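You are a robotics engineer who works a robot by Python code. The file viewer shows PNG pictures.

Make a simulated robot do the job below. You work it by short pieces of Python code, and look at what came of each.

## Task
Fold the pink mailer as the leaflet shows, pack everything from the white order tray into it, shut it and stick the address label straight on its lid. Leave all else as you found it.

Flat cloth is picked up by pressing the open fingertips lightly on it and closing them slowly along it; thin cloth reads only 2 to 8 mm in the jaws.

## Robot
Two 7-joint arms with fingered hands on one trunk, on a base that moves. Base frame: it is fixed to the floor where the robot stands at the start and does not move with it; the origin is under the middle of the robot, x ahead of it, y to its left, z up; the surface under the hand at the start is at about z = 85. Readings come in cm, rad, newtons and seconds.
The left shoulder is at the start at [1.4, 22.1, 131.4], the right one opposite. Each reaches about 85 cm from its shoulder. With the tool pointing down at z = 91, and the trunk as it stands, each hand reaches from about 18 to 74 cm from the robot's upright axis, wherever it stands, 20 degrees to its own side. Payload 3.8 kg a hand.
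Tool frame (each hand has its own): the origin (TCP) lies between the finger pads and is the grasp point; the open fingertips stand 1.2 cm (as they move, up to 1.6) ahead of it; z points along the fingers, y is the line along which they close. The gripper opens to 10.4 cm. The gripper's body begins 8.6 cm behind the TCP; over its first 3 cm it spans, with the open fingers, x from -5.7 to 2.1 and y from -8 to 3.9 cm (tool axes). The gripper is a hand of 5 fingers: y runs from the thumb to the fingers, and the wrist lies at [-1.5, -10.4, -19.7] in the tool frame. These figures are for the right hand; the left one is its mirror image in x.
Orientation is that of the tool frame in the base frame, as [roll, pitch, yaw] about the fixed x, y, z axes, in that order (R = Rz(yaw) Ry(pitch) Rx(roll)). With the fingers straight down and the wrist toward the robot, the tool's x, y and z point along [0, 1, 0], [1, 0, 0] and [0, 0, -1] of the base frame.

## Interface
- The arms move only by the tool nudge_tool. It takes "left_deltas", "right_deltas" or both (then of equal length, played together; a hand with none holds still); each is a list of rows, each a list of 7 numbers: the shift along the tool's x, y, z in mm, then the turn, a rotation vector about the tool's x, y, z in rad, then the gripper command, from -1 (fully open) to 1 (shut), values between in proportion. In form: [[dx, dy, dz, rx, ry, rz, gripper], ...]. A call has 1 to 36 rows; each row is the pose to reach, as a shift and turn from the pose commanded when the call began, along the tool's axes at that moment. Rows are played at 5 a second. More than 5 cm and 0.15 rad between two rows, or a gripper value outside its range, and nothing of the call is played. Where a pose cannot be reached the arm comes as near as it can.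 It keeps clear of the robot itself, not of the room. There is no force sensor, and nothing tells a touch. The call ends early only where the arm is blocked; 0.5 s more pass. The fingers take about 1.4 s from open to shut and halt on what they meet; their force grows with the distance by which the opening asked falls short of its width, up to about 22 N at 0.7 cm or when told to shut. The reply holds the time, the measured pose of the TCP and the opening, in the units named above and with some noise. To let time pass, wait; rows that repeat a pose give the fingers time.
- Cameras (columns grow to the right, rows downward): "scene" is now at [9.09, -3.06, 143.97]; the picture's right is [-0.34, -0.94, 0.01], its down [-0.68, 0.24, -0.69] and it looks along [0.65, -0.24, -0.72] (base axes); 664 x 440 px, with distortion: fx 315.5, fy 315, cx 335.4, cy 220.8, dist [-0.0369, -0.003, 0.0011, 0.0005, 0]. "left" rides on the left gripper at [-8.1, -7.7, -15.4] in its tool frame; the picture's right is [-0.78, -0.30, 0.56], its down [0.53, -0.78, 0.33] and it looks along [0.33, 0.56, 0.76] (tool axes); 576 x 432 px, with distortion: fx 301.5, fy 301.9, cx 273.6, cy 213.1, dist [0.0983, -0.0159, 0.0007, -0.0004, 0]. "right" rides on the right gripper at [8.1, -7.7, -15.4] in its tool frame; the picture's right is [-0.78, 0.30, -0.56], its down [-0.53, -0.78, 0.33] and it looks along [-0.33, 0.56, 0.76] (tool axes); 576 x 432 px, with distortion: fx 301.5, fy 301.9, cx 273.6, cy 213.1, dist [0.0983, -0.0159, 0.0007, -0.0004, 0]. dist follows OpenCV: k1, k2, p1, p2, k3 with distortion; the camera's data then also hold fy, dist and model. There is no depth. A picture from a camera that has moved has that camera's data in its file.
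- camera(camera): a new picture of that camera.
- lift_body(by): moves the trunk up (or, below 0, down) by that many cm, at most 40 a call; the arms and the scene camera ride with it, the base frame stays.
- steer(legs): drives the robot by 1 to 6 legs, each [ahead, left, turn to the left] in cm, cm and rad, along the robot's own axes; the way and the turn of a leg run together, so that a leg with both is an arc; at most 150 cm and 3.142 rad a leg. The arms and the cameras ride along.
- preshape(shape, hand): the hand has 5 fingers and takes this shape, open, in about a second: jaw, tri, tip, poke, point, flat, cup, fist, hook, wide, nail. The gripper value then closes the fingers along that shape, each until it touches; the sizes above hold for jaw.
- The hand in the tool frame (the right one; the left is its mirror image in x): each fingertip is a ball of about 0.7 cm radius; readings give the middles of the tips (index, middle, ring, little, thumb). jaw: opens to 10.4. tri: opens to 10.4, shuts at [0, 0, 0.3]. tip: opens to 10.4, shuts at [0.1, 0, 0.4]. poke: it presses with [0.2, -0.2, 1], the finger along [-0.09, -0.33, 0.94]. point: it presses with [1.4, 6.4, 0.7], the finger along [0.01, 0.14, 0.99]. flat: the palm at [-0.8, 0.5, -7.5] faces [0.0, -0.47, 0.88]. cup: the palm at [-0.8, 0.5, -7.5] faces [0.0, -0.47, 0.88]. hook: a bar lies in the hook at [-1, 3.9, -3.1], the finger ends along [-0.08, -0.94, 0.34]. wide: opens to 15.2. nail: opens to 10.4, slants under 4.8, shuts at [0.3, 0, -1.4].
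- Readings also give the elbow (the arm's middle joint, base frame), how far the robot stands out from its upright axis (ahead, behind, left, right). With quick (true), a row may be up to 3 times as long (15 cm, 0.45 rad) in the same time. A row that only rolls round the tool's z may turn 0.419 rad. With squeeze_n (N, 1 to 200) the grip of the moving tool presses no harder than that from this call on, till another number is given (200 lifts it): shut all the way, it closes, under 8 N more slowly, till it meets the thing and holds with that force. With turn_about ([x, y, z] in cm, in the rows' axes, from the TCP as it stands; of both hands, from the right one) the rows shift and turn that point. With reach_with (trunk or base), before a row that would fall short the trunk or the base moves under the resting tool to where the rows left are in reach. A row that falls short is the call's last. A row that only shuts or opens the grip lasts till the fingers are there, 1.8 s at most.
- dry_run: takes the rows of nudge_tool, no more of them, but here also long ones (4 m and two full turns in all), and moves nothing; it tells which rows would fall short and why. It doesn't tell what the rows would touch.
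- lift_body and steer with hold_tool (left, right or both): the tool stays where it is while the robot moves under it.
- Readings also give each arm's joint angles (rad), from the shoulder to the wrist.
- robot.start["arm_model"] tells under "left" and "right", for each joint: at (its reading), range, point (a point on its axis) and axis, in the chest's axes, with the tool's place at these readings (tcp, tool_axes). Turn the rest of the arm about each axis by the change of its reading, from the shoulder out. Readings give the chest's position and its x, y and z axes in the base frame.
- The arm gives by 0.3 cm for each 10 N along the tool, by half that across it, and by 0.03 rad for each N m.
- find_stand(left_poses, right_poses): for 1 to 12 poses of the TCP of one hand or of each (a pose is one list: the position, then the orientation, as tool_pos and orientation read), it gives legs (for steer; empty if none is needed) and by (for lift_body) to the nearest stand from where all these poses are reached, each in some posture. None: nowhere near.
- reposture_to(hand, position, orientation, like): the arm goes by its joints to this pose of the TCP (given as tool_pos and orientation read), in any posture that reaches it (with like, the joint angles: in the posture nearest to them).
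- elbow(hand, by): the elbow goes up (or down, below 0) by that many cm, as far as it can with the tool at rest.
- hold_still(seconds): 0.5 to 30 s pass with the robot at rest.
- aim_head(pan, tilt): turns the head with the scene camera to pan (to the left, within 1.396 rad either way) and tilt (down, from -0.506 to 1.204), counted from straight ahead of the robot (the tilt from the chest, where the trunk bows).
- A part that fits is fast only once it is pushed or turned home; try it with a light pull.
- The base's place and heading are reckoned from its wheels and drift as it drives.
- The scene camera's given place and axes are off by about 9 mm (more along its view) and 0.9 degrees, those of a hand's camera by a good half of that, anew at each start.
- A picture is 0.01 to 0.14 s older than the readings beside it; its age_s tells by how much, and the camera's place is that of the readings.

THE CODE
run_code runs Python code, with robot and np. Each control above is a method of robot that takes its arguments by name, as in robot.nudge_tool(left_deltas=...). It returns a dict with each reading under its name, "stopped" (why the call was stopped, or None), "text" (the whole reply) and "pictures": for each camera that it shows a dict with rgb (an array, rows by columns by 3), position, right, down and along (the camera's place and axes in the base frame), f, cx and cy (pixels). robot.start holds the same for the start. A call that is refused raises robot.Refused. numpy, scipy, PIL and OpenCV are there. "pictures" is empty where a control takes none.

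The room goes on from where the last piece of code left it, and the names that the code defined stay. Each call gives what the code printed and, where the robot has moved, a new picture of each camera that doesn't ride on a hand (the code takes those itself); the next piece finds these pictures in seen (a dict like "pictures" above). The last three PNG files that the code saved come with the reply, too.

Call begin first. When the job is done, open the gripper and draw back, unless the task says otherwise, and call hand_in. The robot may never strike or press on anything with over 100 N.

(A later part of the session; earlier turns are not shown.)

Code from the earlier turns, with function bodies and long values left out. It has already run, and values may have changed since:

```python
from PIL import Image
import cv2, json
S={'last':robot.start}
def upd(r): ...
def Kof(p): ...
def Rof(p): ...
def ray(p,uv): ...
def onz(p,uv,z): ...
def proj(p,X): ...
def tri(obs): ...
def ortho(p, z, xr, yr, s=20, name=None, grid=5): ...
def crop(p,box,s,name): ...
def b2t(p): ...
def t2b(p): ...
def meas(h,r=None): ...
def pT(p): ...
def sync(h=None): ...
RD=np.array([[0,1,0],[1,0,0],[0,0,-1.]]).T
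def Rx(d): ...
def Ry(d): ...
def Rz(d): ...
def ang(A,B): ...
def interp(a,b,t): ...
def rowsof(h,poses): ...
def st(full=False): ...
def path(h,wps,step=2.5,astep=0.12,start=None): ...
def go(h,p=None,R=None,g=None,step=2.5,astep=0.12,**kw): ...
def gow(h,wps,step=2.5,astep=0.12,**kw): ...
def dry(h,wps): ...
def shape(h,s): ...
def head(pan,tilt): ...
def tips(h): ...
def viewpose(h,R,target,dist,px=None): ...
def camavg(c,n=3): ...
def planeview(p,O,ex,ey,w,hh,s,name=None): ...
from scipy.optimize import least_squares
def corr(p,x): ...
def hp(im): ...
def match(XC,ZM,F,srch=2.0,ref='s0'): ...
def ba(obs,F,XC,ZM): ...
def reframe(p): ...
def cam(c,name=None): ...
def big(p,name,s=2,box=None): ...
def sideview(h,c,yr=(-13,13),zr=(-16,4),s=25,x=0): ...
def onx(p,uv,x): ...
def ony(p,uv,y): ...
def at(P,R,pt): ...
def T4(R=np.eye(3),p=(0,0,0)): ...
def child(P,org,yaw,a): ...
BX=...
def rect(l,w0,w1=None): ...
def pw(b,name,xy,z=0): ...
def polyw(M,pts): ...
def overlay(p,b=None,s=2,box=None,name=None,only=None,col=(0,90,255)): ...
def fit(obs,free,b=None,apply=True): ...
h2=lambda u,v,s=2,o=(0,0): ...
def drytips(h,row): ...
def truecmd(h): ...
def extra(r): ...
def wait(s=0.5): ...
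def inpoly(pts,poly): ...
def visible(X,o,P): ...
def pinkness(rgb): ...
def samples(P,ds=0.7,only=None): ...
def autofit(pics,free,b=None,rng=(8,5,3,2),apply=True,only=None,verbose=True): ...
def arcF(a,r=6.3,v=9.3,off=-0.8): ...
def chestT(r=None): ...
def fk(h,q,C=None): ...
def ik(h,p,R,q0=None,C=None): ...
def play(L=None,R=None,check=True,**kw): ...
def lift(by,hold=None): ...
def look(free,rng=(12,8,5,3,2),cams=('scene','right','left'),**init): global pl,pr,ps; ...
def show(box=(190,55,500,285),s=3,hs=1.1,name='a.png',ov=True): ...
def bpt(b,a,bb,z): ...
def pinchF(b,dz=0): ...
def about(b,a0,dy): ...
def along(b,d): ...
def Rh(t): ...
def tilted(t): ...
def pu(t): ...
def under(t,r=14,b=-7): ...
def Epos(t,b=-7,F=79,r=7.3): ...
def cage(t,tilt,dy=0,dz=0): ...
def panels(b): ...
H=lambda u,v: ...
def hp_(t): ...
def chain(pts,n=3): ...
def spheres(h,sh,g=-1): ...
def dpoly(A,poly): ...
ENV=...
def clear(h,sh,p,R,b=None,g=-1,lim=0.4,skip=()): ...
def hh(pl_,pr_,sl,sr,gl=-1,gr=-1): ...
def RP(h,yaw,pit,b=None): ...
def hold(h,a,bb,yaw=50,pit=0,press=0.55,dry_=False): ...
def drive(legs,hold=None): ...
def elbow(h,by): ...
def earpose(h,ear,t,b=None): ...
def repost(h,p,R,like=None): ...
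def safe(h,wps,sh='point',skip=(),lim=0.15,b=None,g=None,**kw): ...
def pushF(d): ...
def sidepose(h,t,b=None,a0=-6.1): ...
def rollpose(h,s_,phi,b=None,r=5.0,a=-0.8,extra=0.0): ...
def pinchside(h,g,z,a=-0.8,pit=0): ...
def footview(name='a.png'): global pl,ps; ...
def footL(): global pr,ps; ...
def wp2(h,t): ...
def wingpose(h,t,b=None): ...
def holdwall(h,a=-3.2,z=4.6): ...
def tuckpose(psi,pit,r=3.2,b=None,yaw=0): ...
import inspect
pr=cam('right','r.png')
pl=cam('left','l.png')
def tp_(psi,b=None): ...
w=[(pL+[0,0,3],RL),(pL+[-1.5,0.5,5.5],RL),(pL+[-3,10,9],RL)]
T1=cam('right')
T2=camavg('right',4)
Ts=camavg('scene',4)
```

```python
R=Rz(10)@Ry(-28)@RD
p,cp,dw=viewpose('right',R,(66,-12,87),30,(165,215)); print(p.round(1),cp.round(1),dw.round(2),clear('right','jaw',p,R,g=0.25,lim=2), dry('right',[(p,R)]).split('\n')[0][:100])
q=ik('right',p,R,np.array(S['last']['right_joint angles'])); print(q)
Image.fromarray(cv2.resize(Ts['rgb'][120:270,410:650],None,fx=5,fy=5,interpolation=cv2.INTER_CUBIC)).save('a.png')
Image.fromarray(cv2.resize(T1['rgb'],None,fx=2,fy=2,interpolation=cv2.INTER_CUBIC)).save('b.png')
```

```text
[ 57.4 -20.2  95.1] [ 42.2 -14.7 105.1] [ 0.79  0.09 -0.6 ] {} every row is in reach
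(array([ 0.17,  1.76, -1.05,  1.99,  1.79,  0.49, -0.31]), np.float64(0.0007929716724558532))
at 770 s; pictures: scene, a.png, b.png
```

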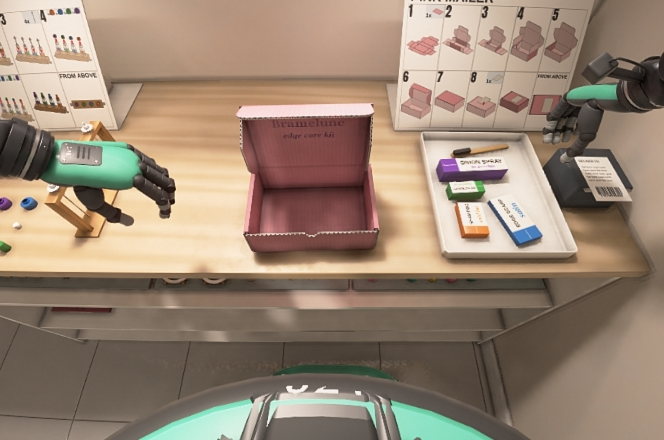

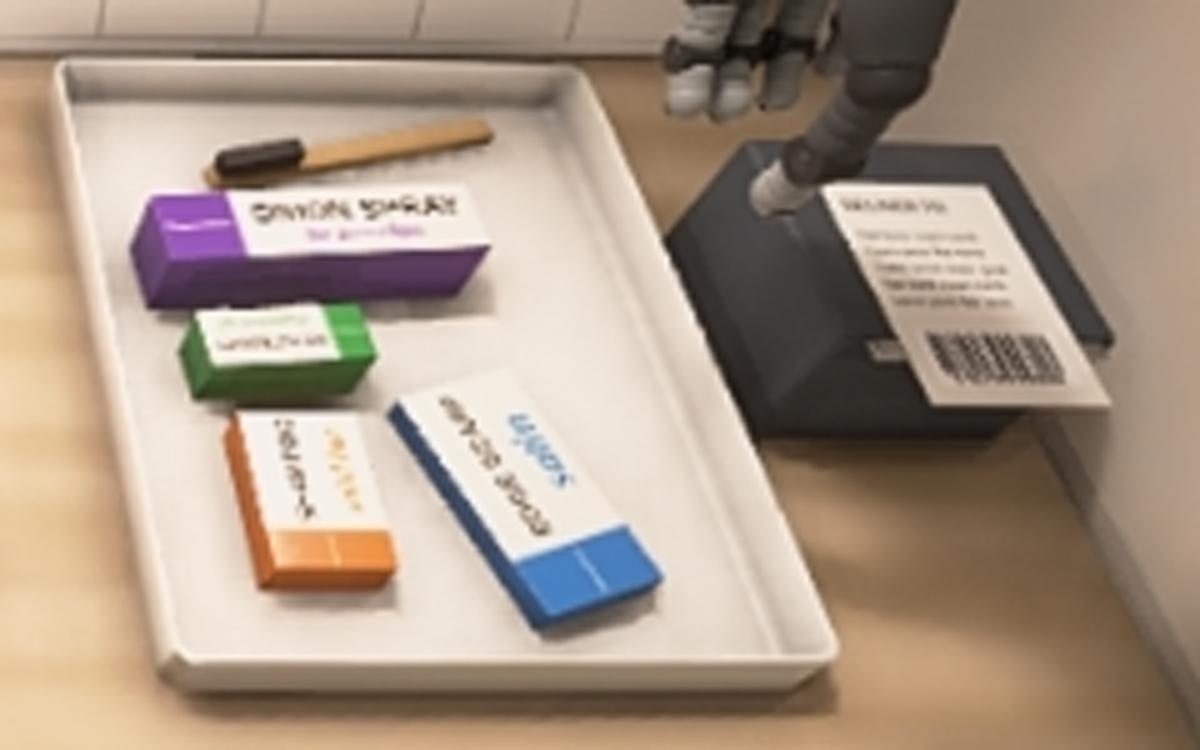

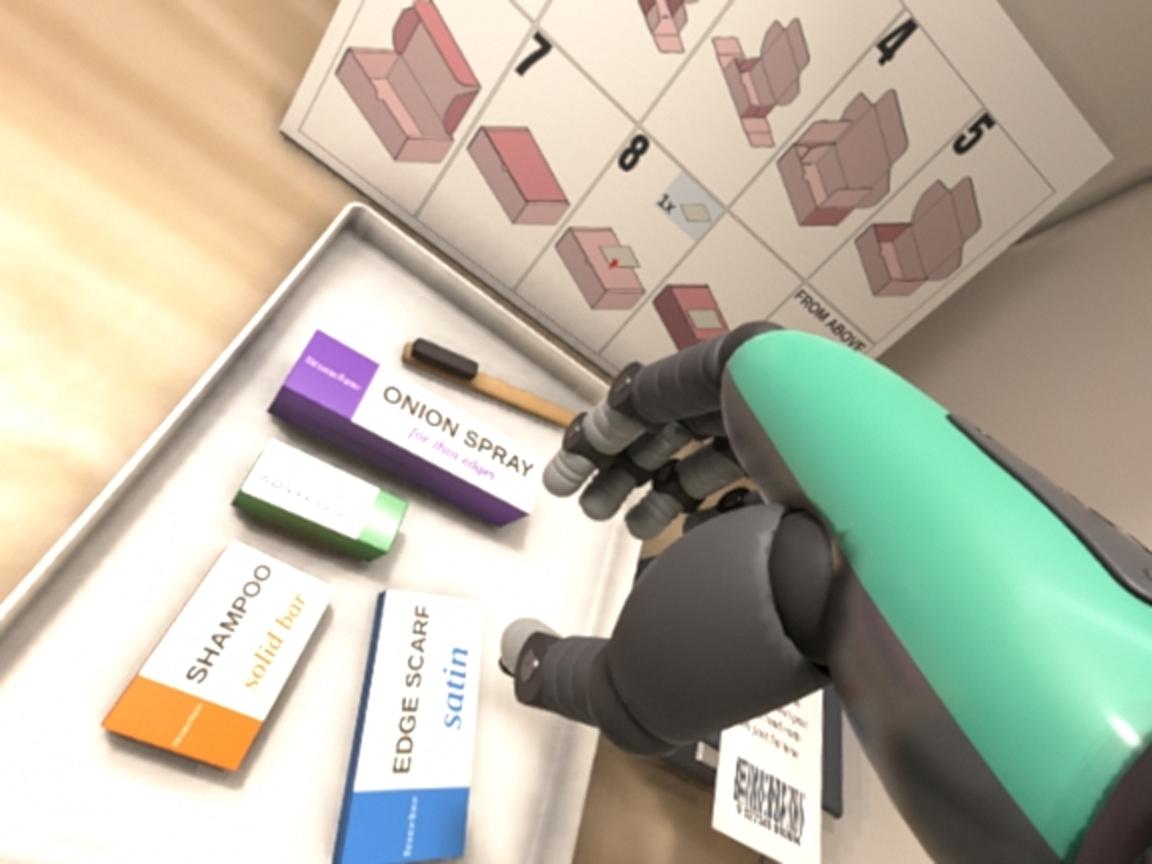

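```python
def U2(x,y): return ((x+.5)/2-.5,(y+.5)/2-.5)
def U5(x,y): return (410+(x+.5)/5-.5,120+(y+.5)/5-.5)
# corner code: (back/front +1/-1, left/right +1/-1, top 1/0)
OB={'purple':[(T2,U2,[((1,1,1),214,227),((-1,1,1),167,288),((-1,1,0),171,314),((-1,-1,1),464,447),((-1,-1,0),440,455),((1,-1,1),488,383)]),
 (T1,U2,[((1,1,1),317,329),((-1,1,1),281,386),((-1,1,0),268,410),((-1,-1,1),529,514),((-1,-1,0),498,526)]),
 (Ts,U5,[((1,1,1),152,195),((-1,1,1),168,260),((-1,1,0),148,308),((1,1,0),130,245),((-1,-1,1),492,247),((-1,-1,0),457,296),((1,-1,1),466,185)])],
'green':[(T2,U2,[((1,1,1),158,349),((-1,1,1),116,402),((-1,-1,1),289,478),((1,-1,1),320,427)]),
 (T1,U2,[((1,1,1),273,438),((-1,1,1),239,490),((-1,1,0),233,503),((-1,-1,1),388,551),((1,-1,1),409,502),((-1,-1,0),368,560)]),
 (Ts,U5,[((1,1,1),195,312),((-1,1,1),212,367),((-1,1,0),197,399),((1,1,0),179,350),((-1,-1,1),378,354),((-1,-1,0),351,394),((1,-1,1),358,305)])],
'orange':[(T2,U2,[((1,1,1),110,455),((1,-1,1),229,512),((-1,-1,1),99,686)]),
 (T1,U2,[((1,1,1),236,540),((1,-1,1),333,587),((-1,1,1),103,723),((-1,-1,1),234,772)]),
 (Ts,U5,[((1,1,1),238,411),((1,-1,1),357,413),((-1,1,1),275,568),((-1,-1,1),396,565),((-1,1,0),260,589),((-1,-1,0),381,588),((1,1,0),224,437)])],
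'blue':[(T2,U2,[((1,1,1),292,517),((1,-1,1),408,534),((-1,1,1),222,784),((-1,-1,1),360,780)]),
 (T1,U2,[((1,1,1),386,590),((1,-1,1),482,601)]),
 (Ts,U5,[((1,1,1),402,399),((1,-1,1),505,370),((-1,1,1),552,617),((-1,-1,1),663,578),((-1,1,0),537,632),((1,1,0),387,415)])]}
init={'purple':[73,-10,4,3.7,14,3.7],'green':[68,-8,3,3,7,3],'orange':[61,-8,0,7.5,5,2.5],'blue':[61.5,-17,19,11,5.5,2]}
def corner(v,c,z0): return np.array([v[0],v[1],z0])+Rz(v[2])@np.array([c[0]*v[3]/2,c[1]*v[4]/2,c[2]*v[5]])
def f(x):
    z0=x[0]; off=x[1:4]; r=[]
    for i,k in enumerate(OB):
        v=x[4+6*i:10+6*i]
        for p,U,L in OB[k]:
            for c,a,b in L:
                X=corner(v,c,z0)+(off if p is Ts else 0); r+=list(proj(p,X[None])[0]-np.array(U(a,b)))
    return np.array(r+list(off*1.0))
so=least_squares(f,np.array([85.4,0,0,0]+sum(init.values(),[]),float),loss='soft_l1'); x=so.x
print(x[:4].round(2),np.abs(so.fun).mean(),np.abs(so.fun).max())
IT={k:x[4+6*i:10+6*i].copy() for i,k in enumerate(OB)}
for k in IT: print(k,IT[k].round(2))
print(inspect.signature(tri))
for nm,a,b in [('handle end',(568,354),(492,125)),('head end',(340,256),(207,172)),('bristle L top',(351,250),(219,151)),('bristle R top',(420,281),(301,143))]:
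    try: print(nm,tri([T2,Ts],[U2(*a),U5(*b)]))
    except Exception as e: print(nm,tri([(T2,U2(*a)),(Ts,U5(*b))]))
for z in (88.5,89): print([onz(T2,U2(*q),z).round(1) for q in [(278,77),(637,358),(0,352),(0,830),(455,860)]])
```

```text
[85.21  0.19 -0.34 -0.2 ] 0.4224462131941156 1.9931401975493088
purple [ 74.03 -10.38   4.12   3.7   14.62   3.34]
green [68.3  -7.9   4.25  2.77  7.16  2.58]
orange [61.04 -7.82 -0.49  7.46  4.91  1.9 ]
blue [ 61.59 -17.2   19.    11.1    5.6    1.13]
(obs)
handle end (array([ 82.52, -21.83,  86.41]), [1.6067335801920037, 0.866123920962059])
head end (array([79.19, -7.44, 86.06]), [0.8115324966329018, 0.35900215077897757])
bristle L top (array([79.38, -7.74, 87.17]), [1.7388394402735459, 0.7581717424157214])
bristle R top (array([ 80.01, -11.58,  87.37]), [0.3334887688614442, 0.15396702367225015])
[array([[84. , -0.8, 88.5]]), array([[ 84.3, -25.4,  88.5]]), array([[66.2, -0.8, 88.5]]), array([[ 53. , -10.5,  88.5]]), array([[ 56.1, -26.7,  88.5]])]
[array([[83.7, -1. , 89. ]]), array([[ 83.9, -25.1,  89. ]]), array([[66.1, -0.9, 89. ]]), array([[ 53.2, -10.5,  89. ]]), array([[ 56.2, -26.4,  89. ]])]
at 770 s; pictures: none, as the robot has not moved
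```

```python
ps=Ts
autofit([Ts],['x','y','yaw','lid','F','tuck'],rng=(5,3,2))
for k,Sp in spheres('right','jaw',0.25).items(): print(k,Sp.round(1).tolist()[:12])
print(tips('right')); print((np.array(tips('right'))-meas('right')[0])@meas('right')[1])
def gfor(w): return (6.5-(w+1.4))/5.3
for w,z in ((3.7,2.2),(5.6,1.2),(1.3,1.0)):
  g=gfor(w+0.9)
  for pit in (-10,0,15,30):
    ok=[a for a in np.arange(-6,6.1,0.5) if not clear('right','jaw',bpt(BX,a,0,z),RP('right',0,pit),g=g,lim=0.3,skip=[(k,n) for k in spheres('right','jaw',g) for n in ('base','table')])]
    print(w,pit,ok[:1],ok[-1:])
```

```text
{'x': 62.37, 'y': 24.43, 'yaw': 1.9, 'lid': -1.2, 'F': 90.3, 'tuck': 66.2} n 318 med 0.27
thumbtip [[0.0, -2.6, 0.2, 0.7]]
thumb [[0.0, -3.1, -1.7, 0.8], [0.0, -3.4, -2.7, 0.9], [0.0, -3.7, -3.8, 1.0], [0.0, -4.0, -4.8, 1.1], [0.1, -3.8, -5.9, 1.3], [0.2, -3.7, -6.9, 1.5], [0.3, -3.5, -8.0, 1.7]]
tip [[0.5, 2.6, 0.4, 0.7]]
index [[0.5, 2.6, -1.0, 0.7], [0.5, 2.6, -1.9, 0.7], [0.6, 2.7, -2.7, 0.7], [0.6, 2.7, -3.6, 0.8], [0.7, 2.8, -5.1, 0.8], [0.7, 2.8, -6.5, 0.9], [0.8, 2.9, -8.0, 1.0]]
fingers [[-1.1, 2.6, 0.4, 0.7], [-1.1, 2.8, -0.0, 0.7], [-1.1, 3.0, -0.5, 0.7], [-1.1, 3.2, -0.9, 0.7], [-1.1, 3.5, -1.7, 0.7], [-1.1, 3.7, -2.6, 0.7], [-1.1, 4.0, -3.4, 0.8], [-1.1, 3.7, -4.9, 0.8], [-1.1, 3.3, -6.5, 0.8], [-1.1, 3.0, -8.0, 0.9], [-2.8, 2.6, 0.0, 0.7], [-2.8, 2.8, -0.4, 0.7]]
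palm [[0.5, 2.0, -8.6, 1.4], [0.5, 0.2, -9.4, 1.5], [0.5, -1.5, -10.3, 1.6], [0.5, -3.2, -11.2, 1.8], [0.5, -5.0, -12.0, 1.9], [-1.7, 2.0, -8.6, 1.4], [-1.7, 0.2, -9.4, 1.5], [-1.7, -1.5, -10.3, 1.6], [-1.7, -3.2, -11.2, 1.8], [-1.7, -5.0, -12.0, 1.9], [-4.0, 2.0, -8.6, 1.4], [-4.0, 0.2, -9.4, 1.5]]
wrist [[-1.5, -7.0, -14.0, 3.6], [-1.5, -10.4, -19.7, 4.5]]
cam [[1.0, -8.0, -15.0, 0.7], [2.7, -7.9, -15.1, 0.7], [4.3, -7.9, -15.2, 0.7], [6.0, -7.8, -15.3, 0.7], [8.1, -7.7, -15.4, 2.3]]
[[ 69.14 -18.13 100.9 ]
 [ 69.2  -19.92 100.91]
 [ 69.42 -21.53 101.28]
 [ 69.79 -23.   102.35]
 [ 63.82 -18.79 101.95]]
[[ 0.62  2.56  0.43]
 [-1.17  2.61  0.4 ]
 [-2.78  2.75 -0.01]
 [-4.24  2.93 -1.14]
 [-0.02 -2.87  0.31]]
3.7 -10 [np.float64(-6.0)] [np.float64(1.5)]
3.7 0 [np.float64(-6.0)] [np.float64(2.0)]
3.7 15 [np.float64(-6.0)] [np.float64(3.0)]
3.7 30 [np.float64(1.5)] [np.float64(3.5)]
5.6 -10 [np.float64(-2.5)] [np.float64(1.0)]
5.6 0 [np.float64(-6.0)] [np.float64(1.5)]
5.6 15 [np.float64(-6.0)] [np.float64(2.5)]
5.6 30 [np.float64(-6.0)] [np.float64(-5.0)]
1.3 -10 [np.float64(-3.0)] [np.float64(1.5)]
1.3 0 [np.float64(-2.0)] [np.float64(2.5)]
1.3 15 [np.float64(0.0)] [np.float64(3.5)]
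1.3 30 [] []
at 770 s; pictures: none, as the robot has not moved
```

```python
ENV['tray']=((53,-26.2,84),(84.3,-0.7,85.25))
for n,v in {'trL':((53,-1.6,85),(84.3,-0.5,89)),'trR':((53,-26.5,85),(84.3,-25.2,89)),'trF':((52.5,-26.5,85),(54,-0.5,89)),'trB':((83.4,-26.5,85),(84.6,-0.5,89))}.items(): ENV[n]=v
ENV['leaflet']=((86,-31,85),(108,6.5,110)); ENV['disp']=((62,-41,85),(78,-27,93.5))
Z0=85.25
def gw(w): return (5.35-w)/5.3
def itemlines(p,img,s,off=(0,0),keys=None,col=(255,0,0)):
    for k in keys or IT:
        v=IT[k]; z0=v[6] if len(v)>6 else Z0
        C=[(a,b,c) for a in(1,-1) for b in (1,-1) for c in (0,1)]
        for c1 in C:
            for c2 in C:
                if c1<c2 and sum(x!=y for x,y in zip(c1,c2))==1:
                    X=np.linspace(corner(v,c1,z0),corner(v,c2,z0),14); ok=((X-p['position'])@Rof(p).T); ok=(ok[:,2]>2)&(ok[:,0]**2+ok[:,1]**2<2*ok[:,2]**2)
                    for u in proj(p,X[ok]) if ok.any() else []: cv2.circle(img,(int((u[0]-off[0]+.5)*s),int((u[1]-off[1]+.5)*s)),1,col,-1)
    return img
def showit(box=(220,90,640,290),name='a.png',keys=None,left=False):
    global ps,pr,pl
    ps=cam('scene'); pr=cam('left' if left else 'right')
    a=cv2.resize(ps['rgb'][box[1]:box[3],box[0]:box[2]],None,fx=2.7,fy=2.7,interpolation=cv2.INTER_CUBIC); itemlines(ps,a,2.7,box[:2],keys)
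    b=cv2.resize(pr['rgb'],None,fx=1.7,fy=1.7,interpolation=cv2.INTER_CUBIC); itemlines(pr,b,1.7,(0,0),keys)
    W=max(a.shape[1],b.shape[1]); pad=lambda m: np.hstack([m,np.zeros((m.shape[0],W-m.shape[1],3),'u1')])
    Image.fromarray(np.vstack([pad(a),pad(b)])).save(name)
def grasp(k,yaw,zc,off=0.5,pit=0):
    v=IT[k]; R=Rz(yaw)@Ry(-pit)@RD
    return at(np.array([v[0],v[1],Z0+zc]),R,(-off,-0.14,0.35)),R
pg,Rg=grasp('purple',IT['purple'][2],1.8)
print(pg,clear('right','jaw',pg,Rg,g=gw(4.7)))
safe('right',[(pg+[0,0,9],Rg,gw(4.7)),(pg+[0,0,3.2],Rg,gw(4.7))],sh='jaw'); wait(0.5); st(True); print(tips('right'))
showit()
```

```text
[74.13 -9.87 87.4 ] {}
left [ 52.28  48.27 101.94] err [ 0.08  0.07 -0.08] angerr 0.001 w 3.64 jaw elb [ 19.61  71.76 123.09]
   q [-0.424, 1.318, 0.283, 2.142, 1.756, -1.087, -0.845] z [-0. -0. -1.] y [ 0.34 -0.94 -0.  ]
right [73.89 -9.92 90.43] err [-0.24 -0.05 -0.17] angerr 0.006 w 4.53 jaw elb [ 31.29 -18.81 110.81]
   q [0.461, 0.689, -0.457, 1.475, 0.639, -0.998, 0.236] z [ 0. -0. -1.] y [1.   0.07 0.  ]
chest [ 15.52  21.17 130.43] [0.9279, -0.3723, -0.0196] base [17.75 20.99  0.  ] -0.012199999999999989 [-37.4, 8.3] [63.0, 35.6, 57.9, 47.2] t 773.2
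[[ 76.87  -9.11  90.1 ]
 [ 76.83 -10.82  90.04]
 [ 77.1  -12.37  90.53]
 [ 77.39 -13.92  91.68]
 [ 70.85 -10.18  90.1 ]]
at 773 s; pictures: scene, a.png
```

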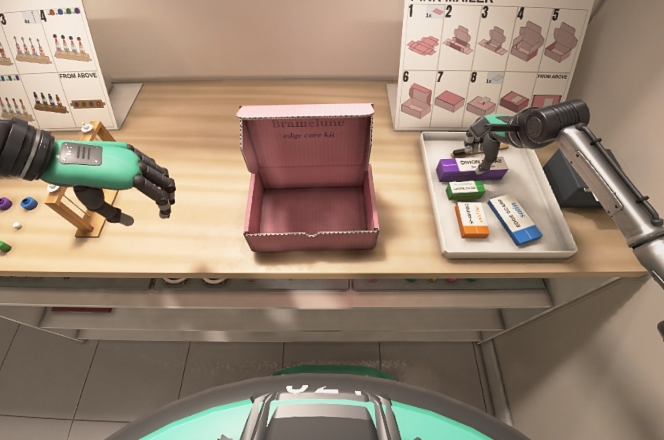

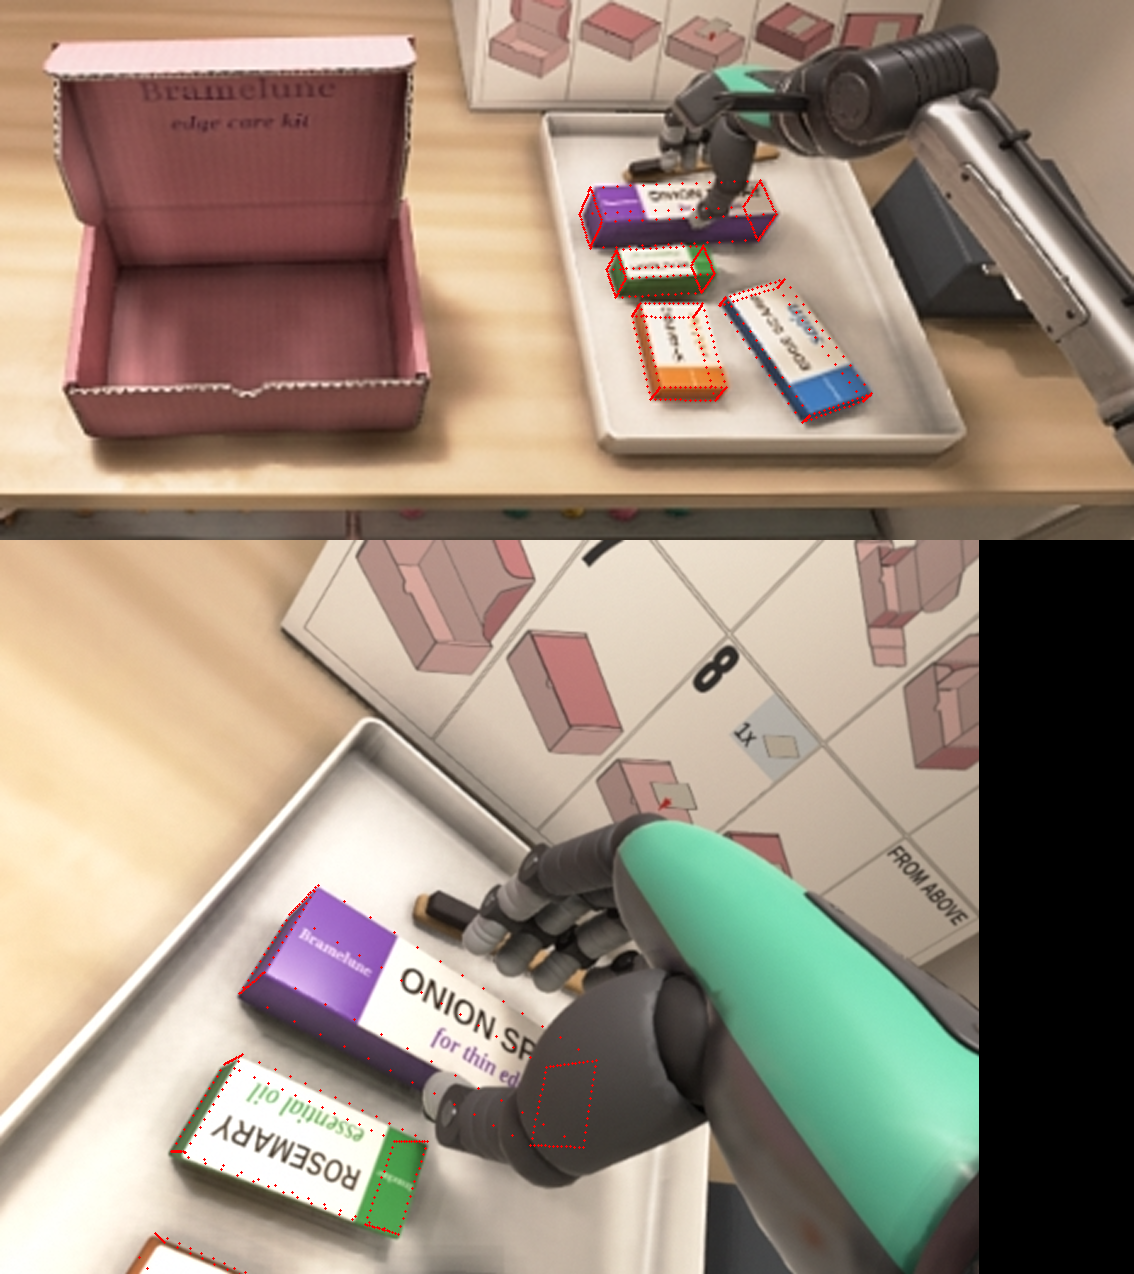

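```python
go('right',pg+[0.2,0,0.1],step=1); st()
go('right',g=1,squeeze_n=8); wait(0.5); st(); print(tips('right'))
go('right',pg+[0.2,0,3],step=1); go('right',pg+[0,0,10]); st()
showit(keys=['green','orange','blue'])
```

```text
left [ 52.27  48.26 101.94] err [ 0.07  0.06 -0.08] angerr 0.001 w 3.64 jaw elb [ 19.61  71.76 123.09]
right [74.33 -9.84 87.4 ] err [-0.    0.03 -0.1 ] angerr 0.005 w 4.53 jaw elb [ 31.55 -17.74 109.69]
left [ 52.27  48.26 101.94] err [ 0.07  0.06 -0.08] angerr 0.001 w 3.64 jaw elb [ 19.61  71.76 123.09]
right [74.33 -9.85 87.43] err [ 0.    0.02 -0.07] angerr 0.007 w 3.26 jaw elb [ 31.55 -17.74 109.69]
[[ 76.57  -9.09  87.04]
 [ 76.55 -10.81  87.05]
 [ 76.66 -12.52  87.46]
 [ 76.61 -13.92  88.66]
 [ 71.81  -9.98  87.11]]
left [ 52.27  48.26 101.94] err [ 0.07  0.06 -0.08] angerr 0.001 w 3.64 jaw elb [ 19.61  71.76 123.09]
right [74.19 -9.89 97.49] err [ 0.06 -0.02  0.09] angerr 0.005 w 3.18 jaw elb [ 32.06 -19.72 111.61]
at 778 s; pictures: scene, a.png
```

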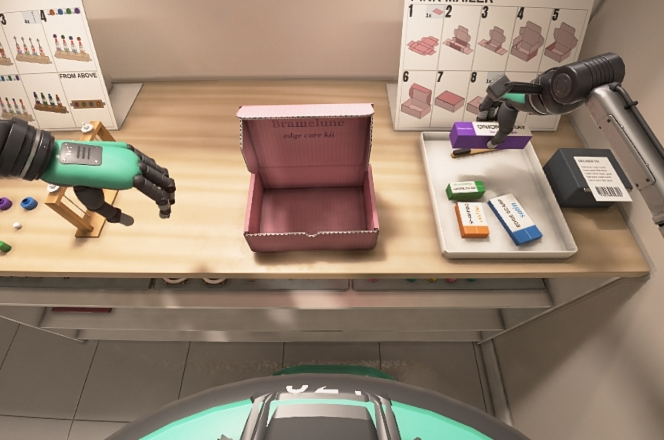

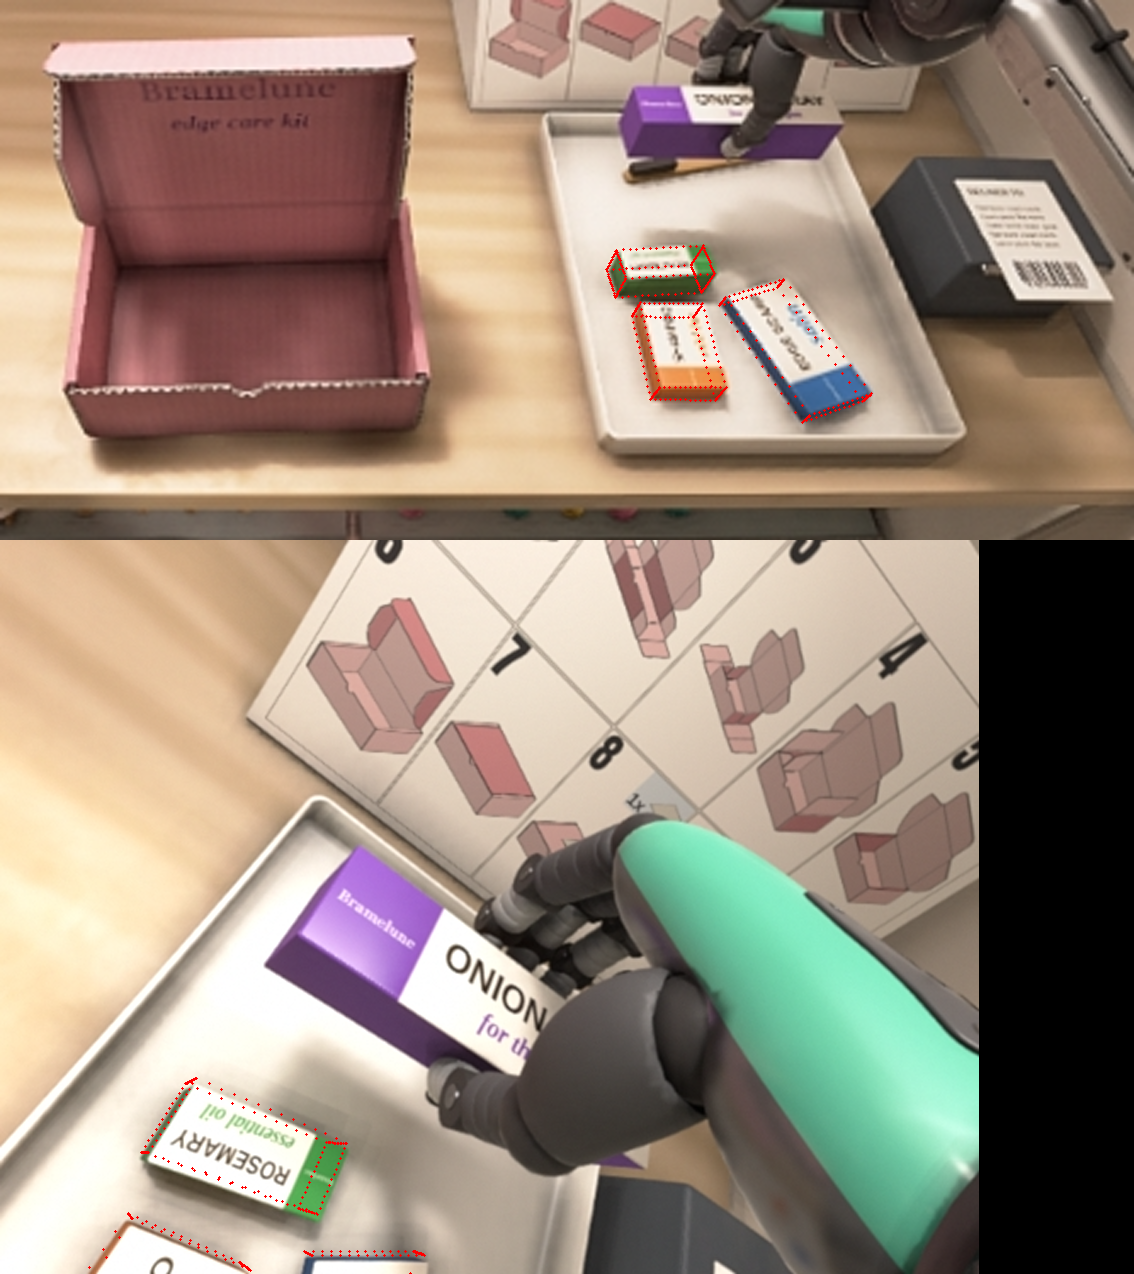

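```python
Rb=RP('right',0,0)
def inbox(a,b,z): return bpt(BX,a,b,z)
safe('right',[(np.array([59,-7,97.5]),Rb),(inbox(-3.5,0.5,12.3),Rb)],sh='jaw',g=gw(3.3),lim=0.8,step=3) if False else None
w=[(np.array([59,-7,97.5]),Rb),(inbox(-3.5,0.5,12.3),Rb),(inbox(-1.5,0.5,8.5),Rb),(inbox(1.2,0.5,4.0),Rb)]
print([c for c in (clear('right','jaw',q[0],q[1],g=gw(3.3),lim=0.8) for q in path('right',w,1.0)) if c])
gow('right',w[:2],step=3); st(True)
gow('right',w[2:],step=1.5); st()
showit(keys=['green'])
```

```text
[{'fingers/wR': 0.4}, {'fingers/wR': 0.1}, {'fingers/wR': 0.2}, {'fingers/wR': 0.1}, {'fingers/wR': -0.0}, {'fingers/wR': 0.4}]
left [ 52.27  48.24 101.96] err [ 0.07  0.04 -0.06] angerr 0.001 w 3.64 jaw elb [ 19.61  71.76 123.09]
   q [-0.424, 1.318, 0.284, 2.143, 1.756, -1.089, -0.845] z [-0. -0. -1.] y [ 0.34 -0.94 -0.  ]
right [58.97 24.51 97.35] err [ 0.11 -0.31 -0.1 ] angerr 0.005 w 3.17 jaw elb [ 33.2   -3.54 104.74]
   q [0.466, 0.164, -0.934, 1.943, -0.045, -1.67, 0.895] z [ 0. -0. -1.] y [1.   0.04 0.  ]
chest [ 15.51  21.12 130.4 ] [0.9279, -0.3723, -0.0196] base [17.75 20.99  0.  ] -0.012199999999999989 [-37.4, 8.3] [47.0, 35.6, 57.9, 35.6] t 781.9
left [ 52.13  48.25 102.  ] err [-0.08  0.05 -0.02] angerr 0.001 w 3.64 jaw elb [ 19.61  71.76 123.09]
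right [63.6  25.05 89.51] err [0.04 0.08 0.36] angerr 0.004 w 3.34 jaw elb [ 33.71  -2.98 105.1 ]
at 784 s; pictures: scene, a.png
```

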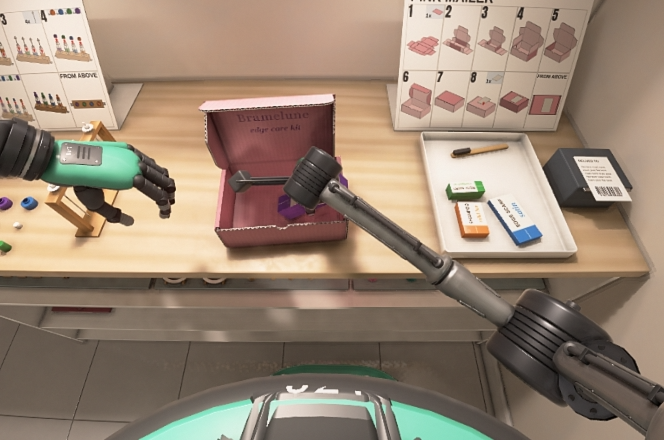

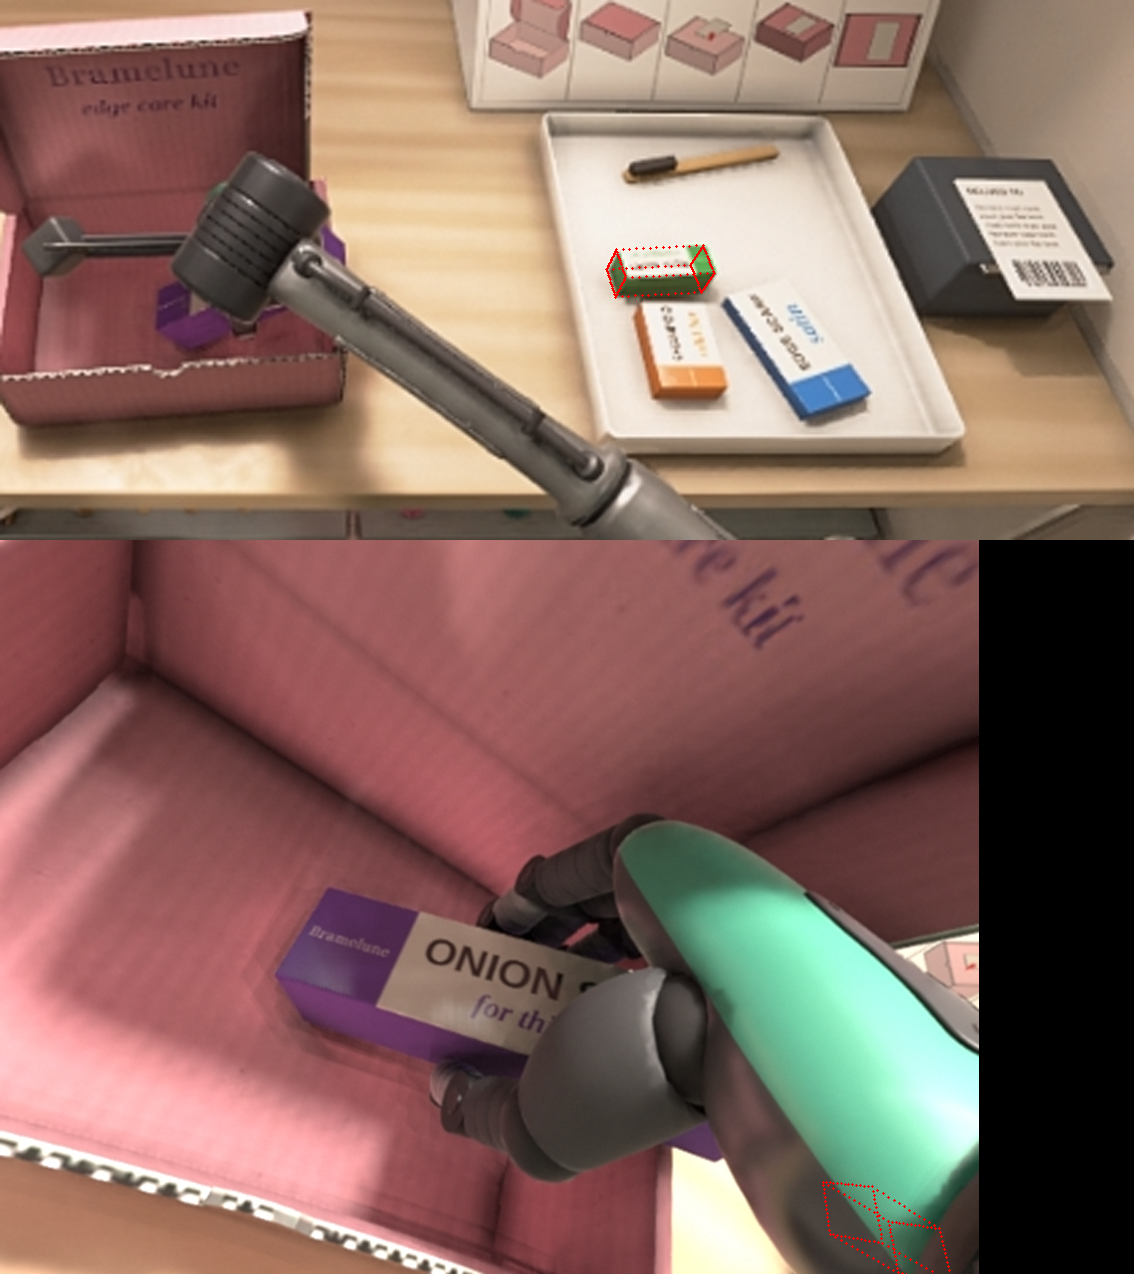

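```python
p,R=truecmd('right')[:2]
go('right',p+[0,0,1.2],step=0.6); st()
look(['x','y','yaw','lid','B','F','tuck','wR','wL'],rng=(14,10,6,4,2),x=63.5,y=30,yaw=3,cams=('scene','right'))
show(box=(170,60,480,290),hs=1.1)
Image.fromarray(cv2.resize(pr['rgb'],None,fx=2,fy=2,interpolation=cv2.INTER_CUBIC)).save('b.png')
```

```text
left [ 52.17  48.22 102.01] err [-0.03  0.02 -0.01] angerr 0.001 w 3.64 jaw elb [ 19.61  71.76 123.09]
right [63.53 24.89 90.16] err [-0.05 -0.1  -0.12] angerr 0.003 w 3.31 jaw elb [ 33.85  -2.66 104.82]
{'x': 63.7, 'y': 29.97, 'yaw': 5.1, 'lid': 7.0, 'B': 91.2, 'F': 90.1, 'tuck': 69.7, 'wR': 99.5, 'wL': 96.6} n 362 med 0.35
at 785 s; pictures: scene, a.png, b.png
```

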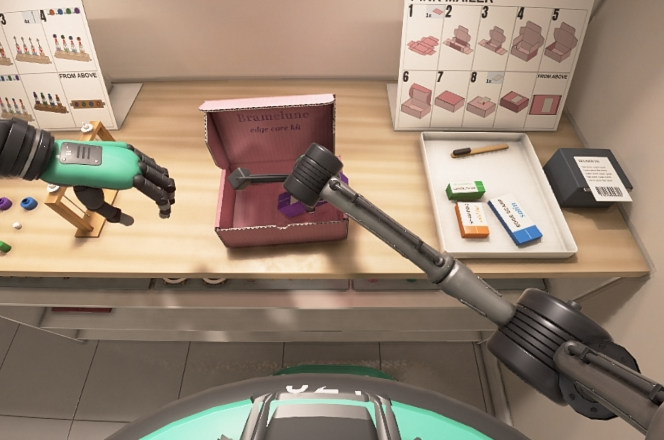

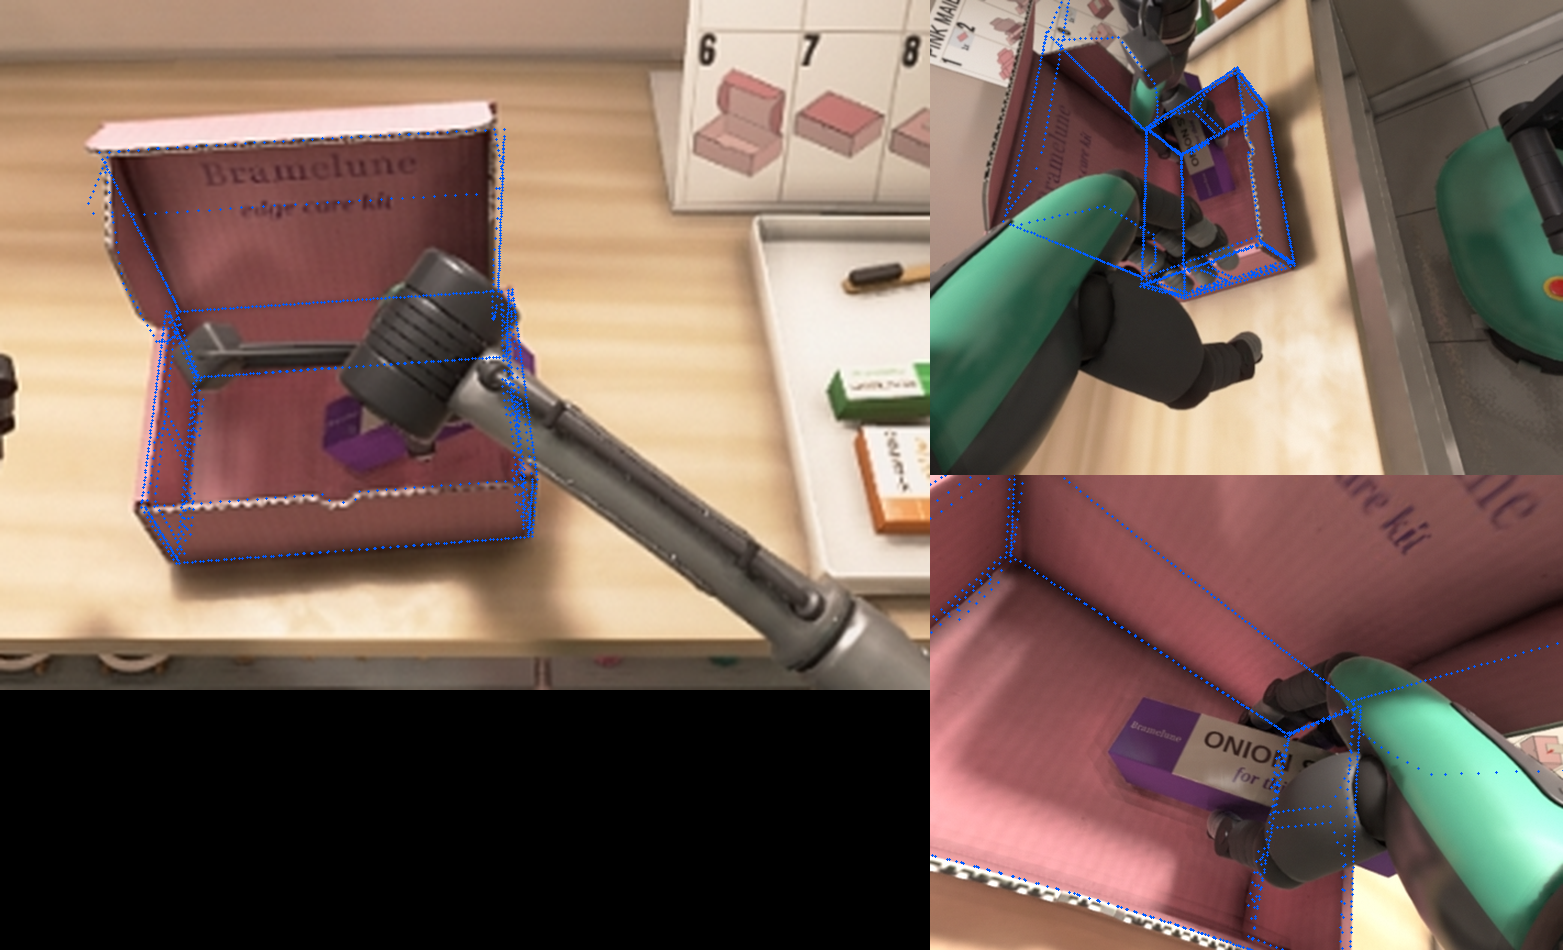

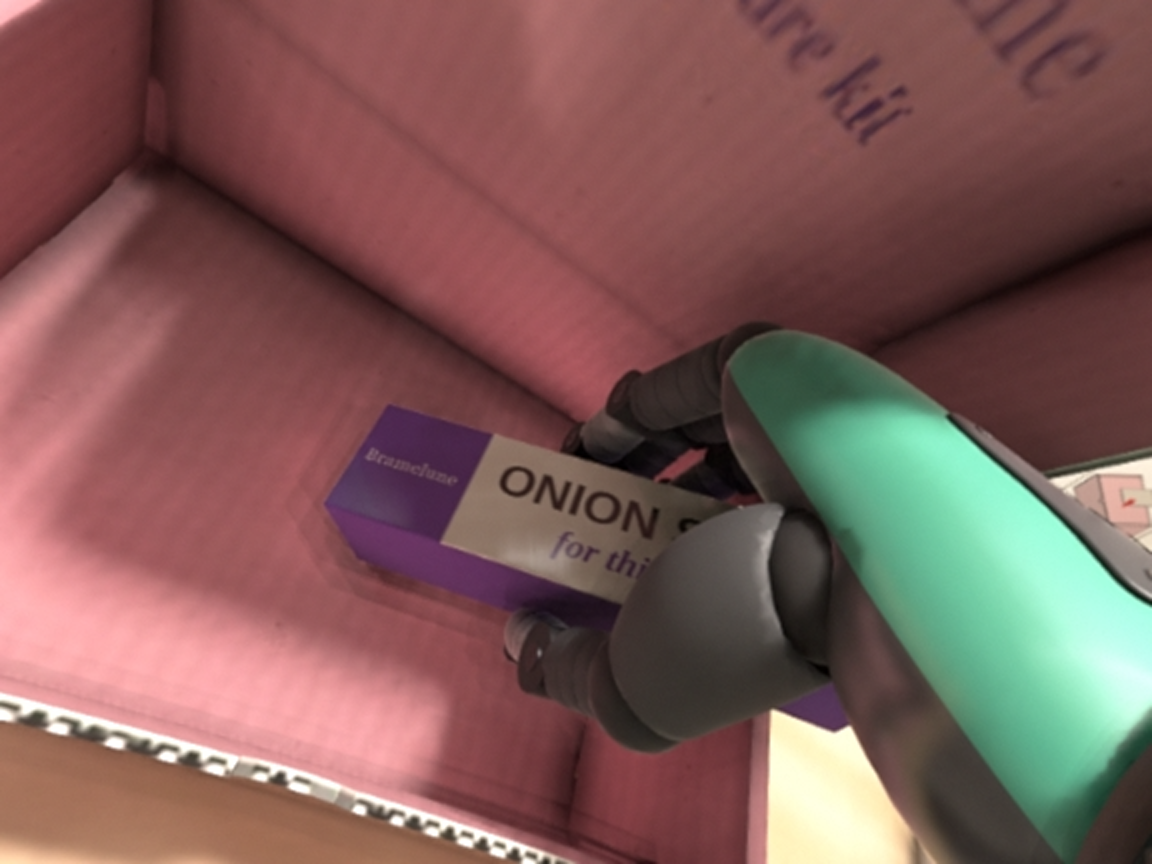

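```python
BX.update(lid=-1,tuck=66)
autofit([ps,pr,pl],['x','y','yaw','lid','tuck','wR','wL'],rng=(5,3,2))
from scipy.spatial.transform import Rotation as Rot
dims=np.array([3.65,14.62,3.45])
def pnp(p,pts,x0,dims):
    f=lambda x: np.concatenate([proj(p,(x[:3]+Rot.from_rotvec(x[3:]).apply(np.array(c)*dims/2))[None])[0]-np.array(U2(*uv)) for c,uv in pts])
    so=least_squares(f,x0); return so.x,np.abs(so.fun).max()
k=1-2*3.5/14.62
x,e=pnp(pr,[((1,1,1),(390,405)),((-1,1,1),(326,504)),((-1,1,-1),(358,558)),((-1,-1,-1),(835,730)),((1,k,1),(493,434)),((-1,k,1),(441,541))],np.array([63.5,24.5,90.5,-0.6,0,0]),dims)
print(x[:3],Rot.from_rotvec(x[3:]).as_euler('xyz',degrees=True),e)
Mx=Rot.from_rotvec(x[3:]).as_matrix()
print('tips in carton',((np.array(tips('right'))-x[:3])@Mx).round(2))
for c in [(1,1,-1),(-1,1,-1),(1,-1,-1),(-1,-1,-1)]: print(c,(x[:3]+Mx@(np.array(c)*dims/2)).round(2))
```

```text
{'x': 63.7, 'y': 30.1, 'yaw': 5.0, 'lid': -1.7, 'tuck': 65.6, 'wR': 125.8, 'wL': 94.8} n 459 med 0.54
[63.51 24.57 91.39] [-36.26  -0.8   -0.08] 0.887241815801417
tips in carton [[ 2.18  1.71 -0.83]
 [ 2.34  0.43 -1.77]
 [ 1.9  -1.3  -2.36]
 [ 2.07 -3.06 -2.29]
 [-2.5   1.   -1.02]]
(1, 1, -1) [65.42 29.44 85.7 ]
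(-1, 1, -1) [61.77 29.45 85.65]
(1, -1, -1) [65.29 17.65 94.35]
(-1, -1, -1) [61.64 17.66 94.29]
at 785 s; pictures: none, as the robot has not moved
```

```python
BX.update(wR=99,wL=95)
pm,Rm=meas('right'); c_t=Rm.T@(x[:3]-pm); M_t=Rm.T@Mx; tp_t=(np.array(tips('right'))-pm)@Rm
def cartonpose(a,b,z,roll):
    M=Rz(BX['yaw'])@Rx(roll); R=M@M_t.T; return bpt(BX,a,b,z)-R@c_t,R
def boxpts(p,R,c_t,M_t,dims):
    G=np.array([(i,j,k) for i in(-1,1) for j in np.linspace(-1,1,11) for k in (-1,1)])*dims/2
    return p+(c_t+G@M_t.T)@R.T
def itemclear(X,lim=0.5):
    out={}
    for n,(M,poly) in panels(BX).items():
        if n.startswith('slot'): continue
        d=dpoly((X-M[:3,3])@M[:3,:3],poly).min()-0.08
        if d<lim: out[n]=round(float(d),2)
    return out
w=[(pm+[-0.3,0.8,0.8],Rm),cartonpose(-0.3,1.5,7.0,-34),cartonpose(-0.3,1.5,5.5,-20),cartonpose(-0.3,1.5,4.2,-9),cartonpose(-0.3,1.5,3.1,-9)]
for q in path('right',w,1.2): print(q[0].round(1),clear('right','jaw',q[0],q[1],g=gw(4.3),lim=1.0),itemclear(boxpts(q[0],q[1],c_t,M_t,dims)),'tipz %.2f'%((q[0]+tp_t@q[1].T)[:,2].min()-0.7))
print(dry('right',w).split('\n')[0])
```

```text
[63.2 25.7 91. ] {'fingers/wR': 0.1, 'palm/wR': -0.1} {} tipz 89.84
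[63.2 26.7 91. ] {'palm/wR': 0.8} {} tipz 89.82
[63.2 27.8 91. ] {} {} tipz 89.80
[63.2 28.8 90.9] {} {} tipz 89.79
[63.2 29.9 90.9] {} {} tipz 89.77
[63.2 30.9 90.9] {} {} tipz 89.76
[63.2 31.9 90.9] {} {} tipz 89.74
[63.2 32.  90.5] {} {} tipz 89.20
[63.2 32.1 90. ] {} {} tipz 88.67
[63.2 32.2 89.6] {} {} tipz 88.14
[63.2 32.3 89. ] {} {} tipz 87.34
[63.2 32.4 88.4] {} {} tipz 86.52
[63.2 32.4 87.3] {'fingers/base': 0.1, 'fingers/table': 0.3} {'base': 0.17} tipz 85.42
every row is in reach
at 785 s; pictures: scene
```

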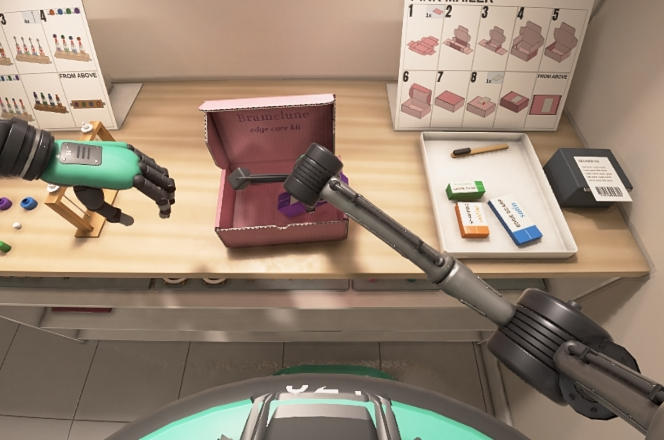

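```python
go('left',np.array([50,57,104.]))
gow('right',w[:4],step=1.2); st()
look(['x','y','yaw'],rng=(8,5,3,2),cams=('scene','right')); show(box=(170,60,480,290))
```

```text
left [ 50.    57.   104.03] err [-0.   -0.    0.03] angerr 0.001 w 3.64 jaw elb [ 15.35  70.07 118.75]
right [63.39 32.35 88.57] err [ 0.19 -0.06  0.17] angerr 0.004 w 3.07 jaw elb [ 31.33  -2.95 103.64]
{'x': 63.79, 'y': 30.37, 'yaw': 4.7} n 502 med 0.33
at 789 s; pictures: scene, a.png
```

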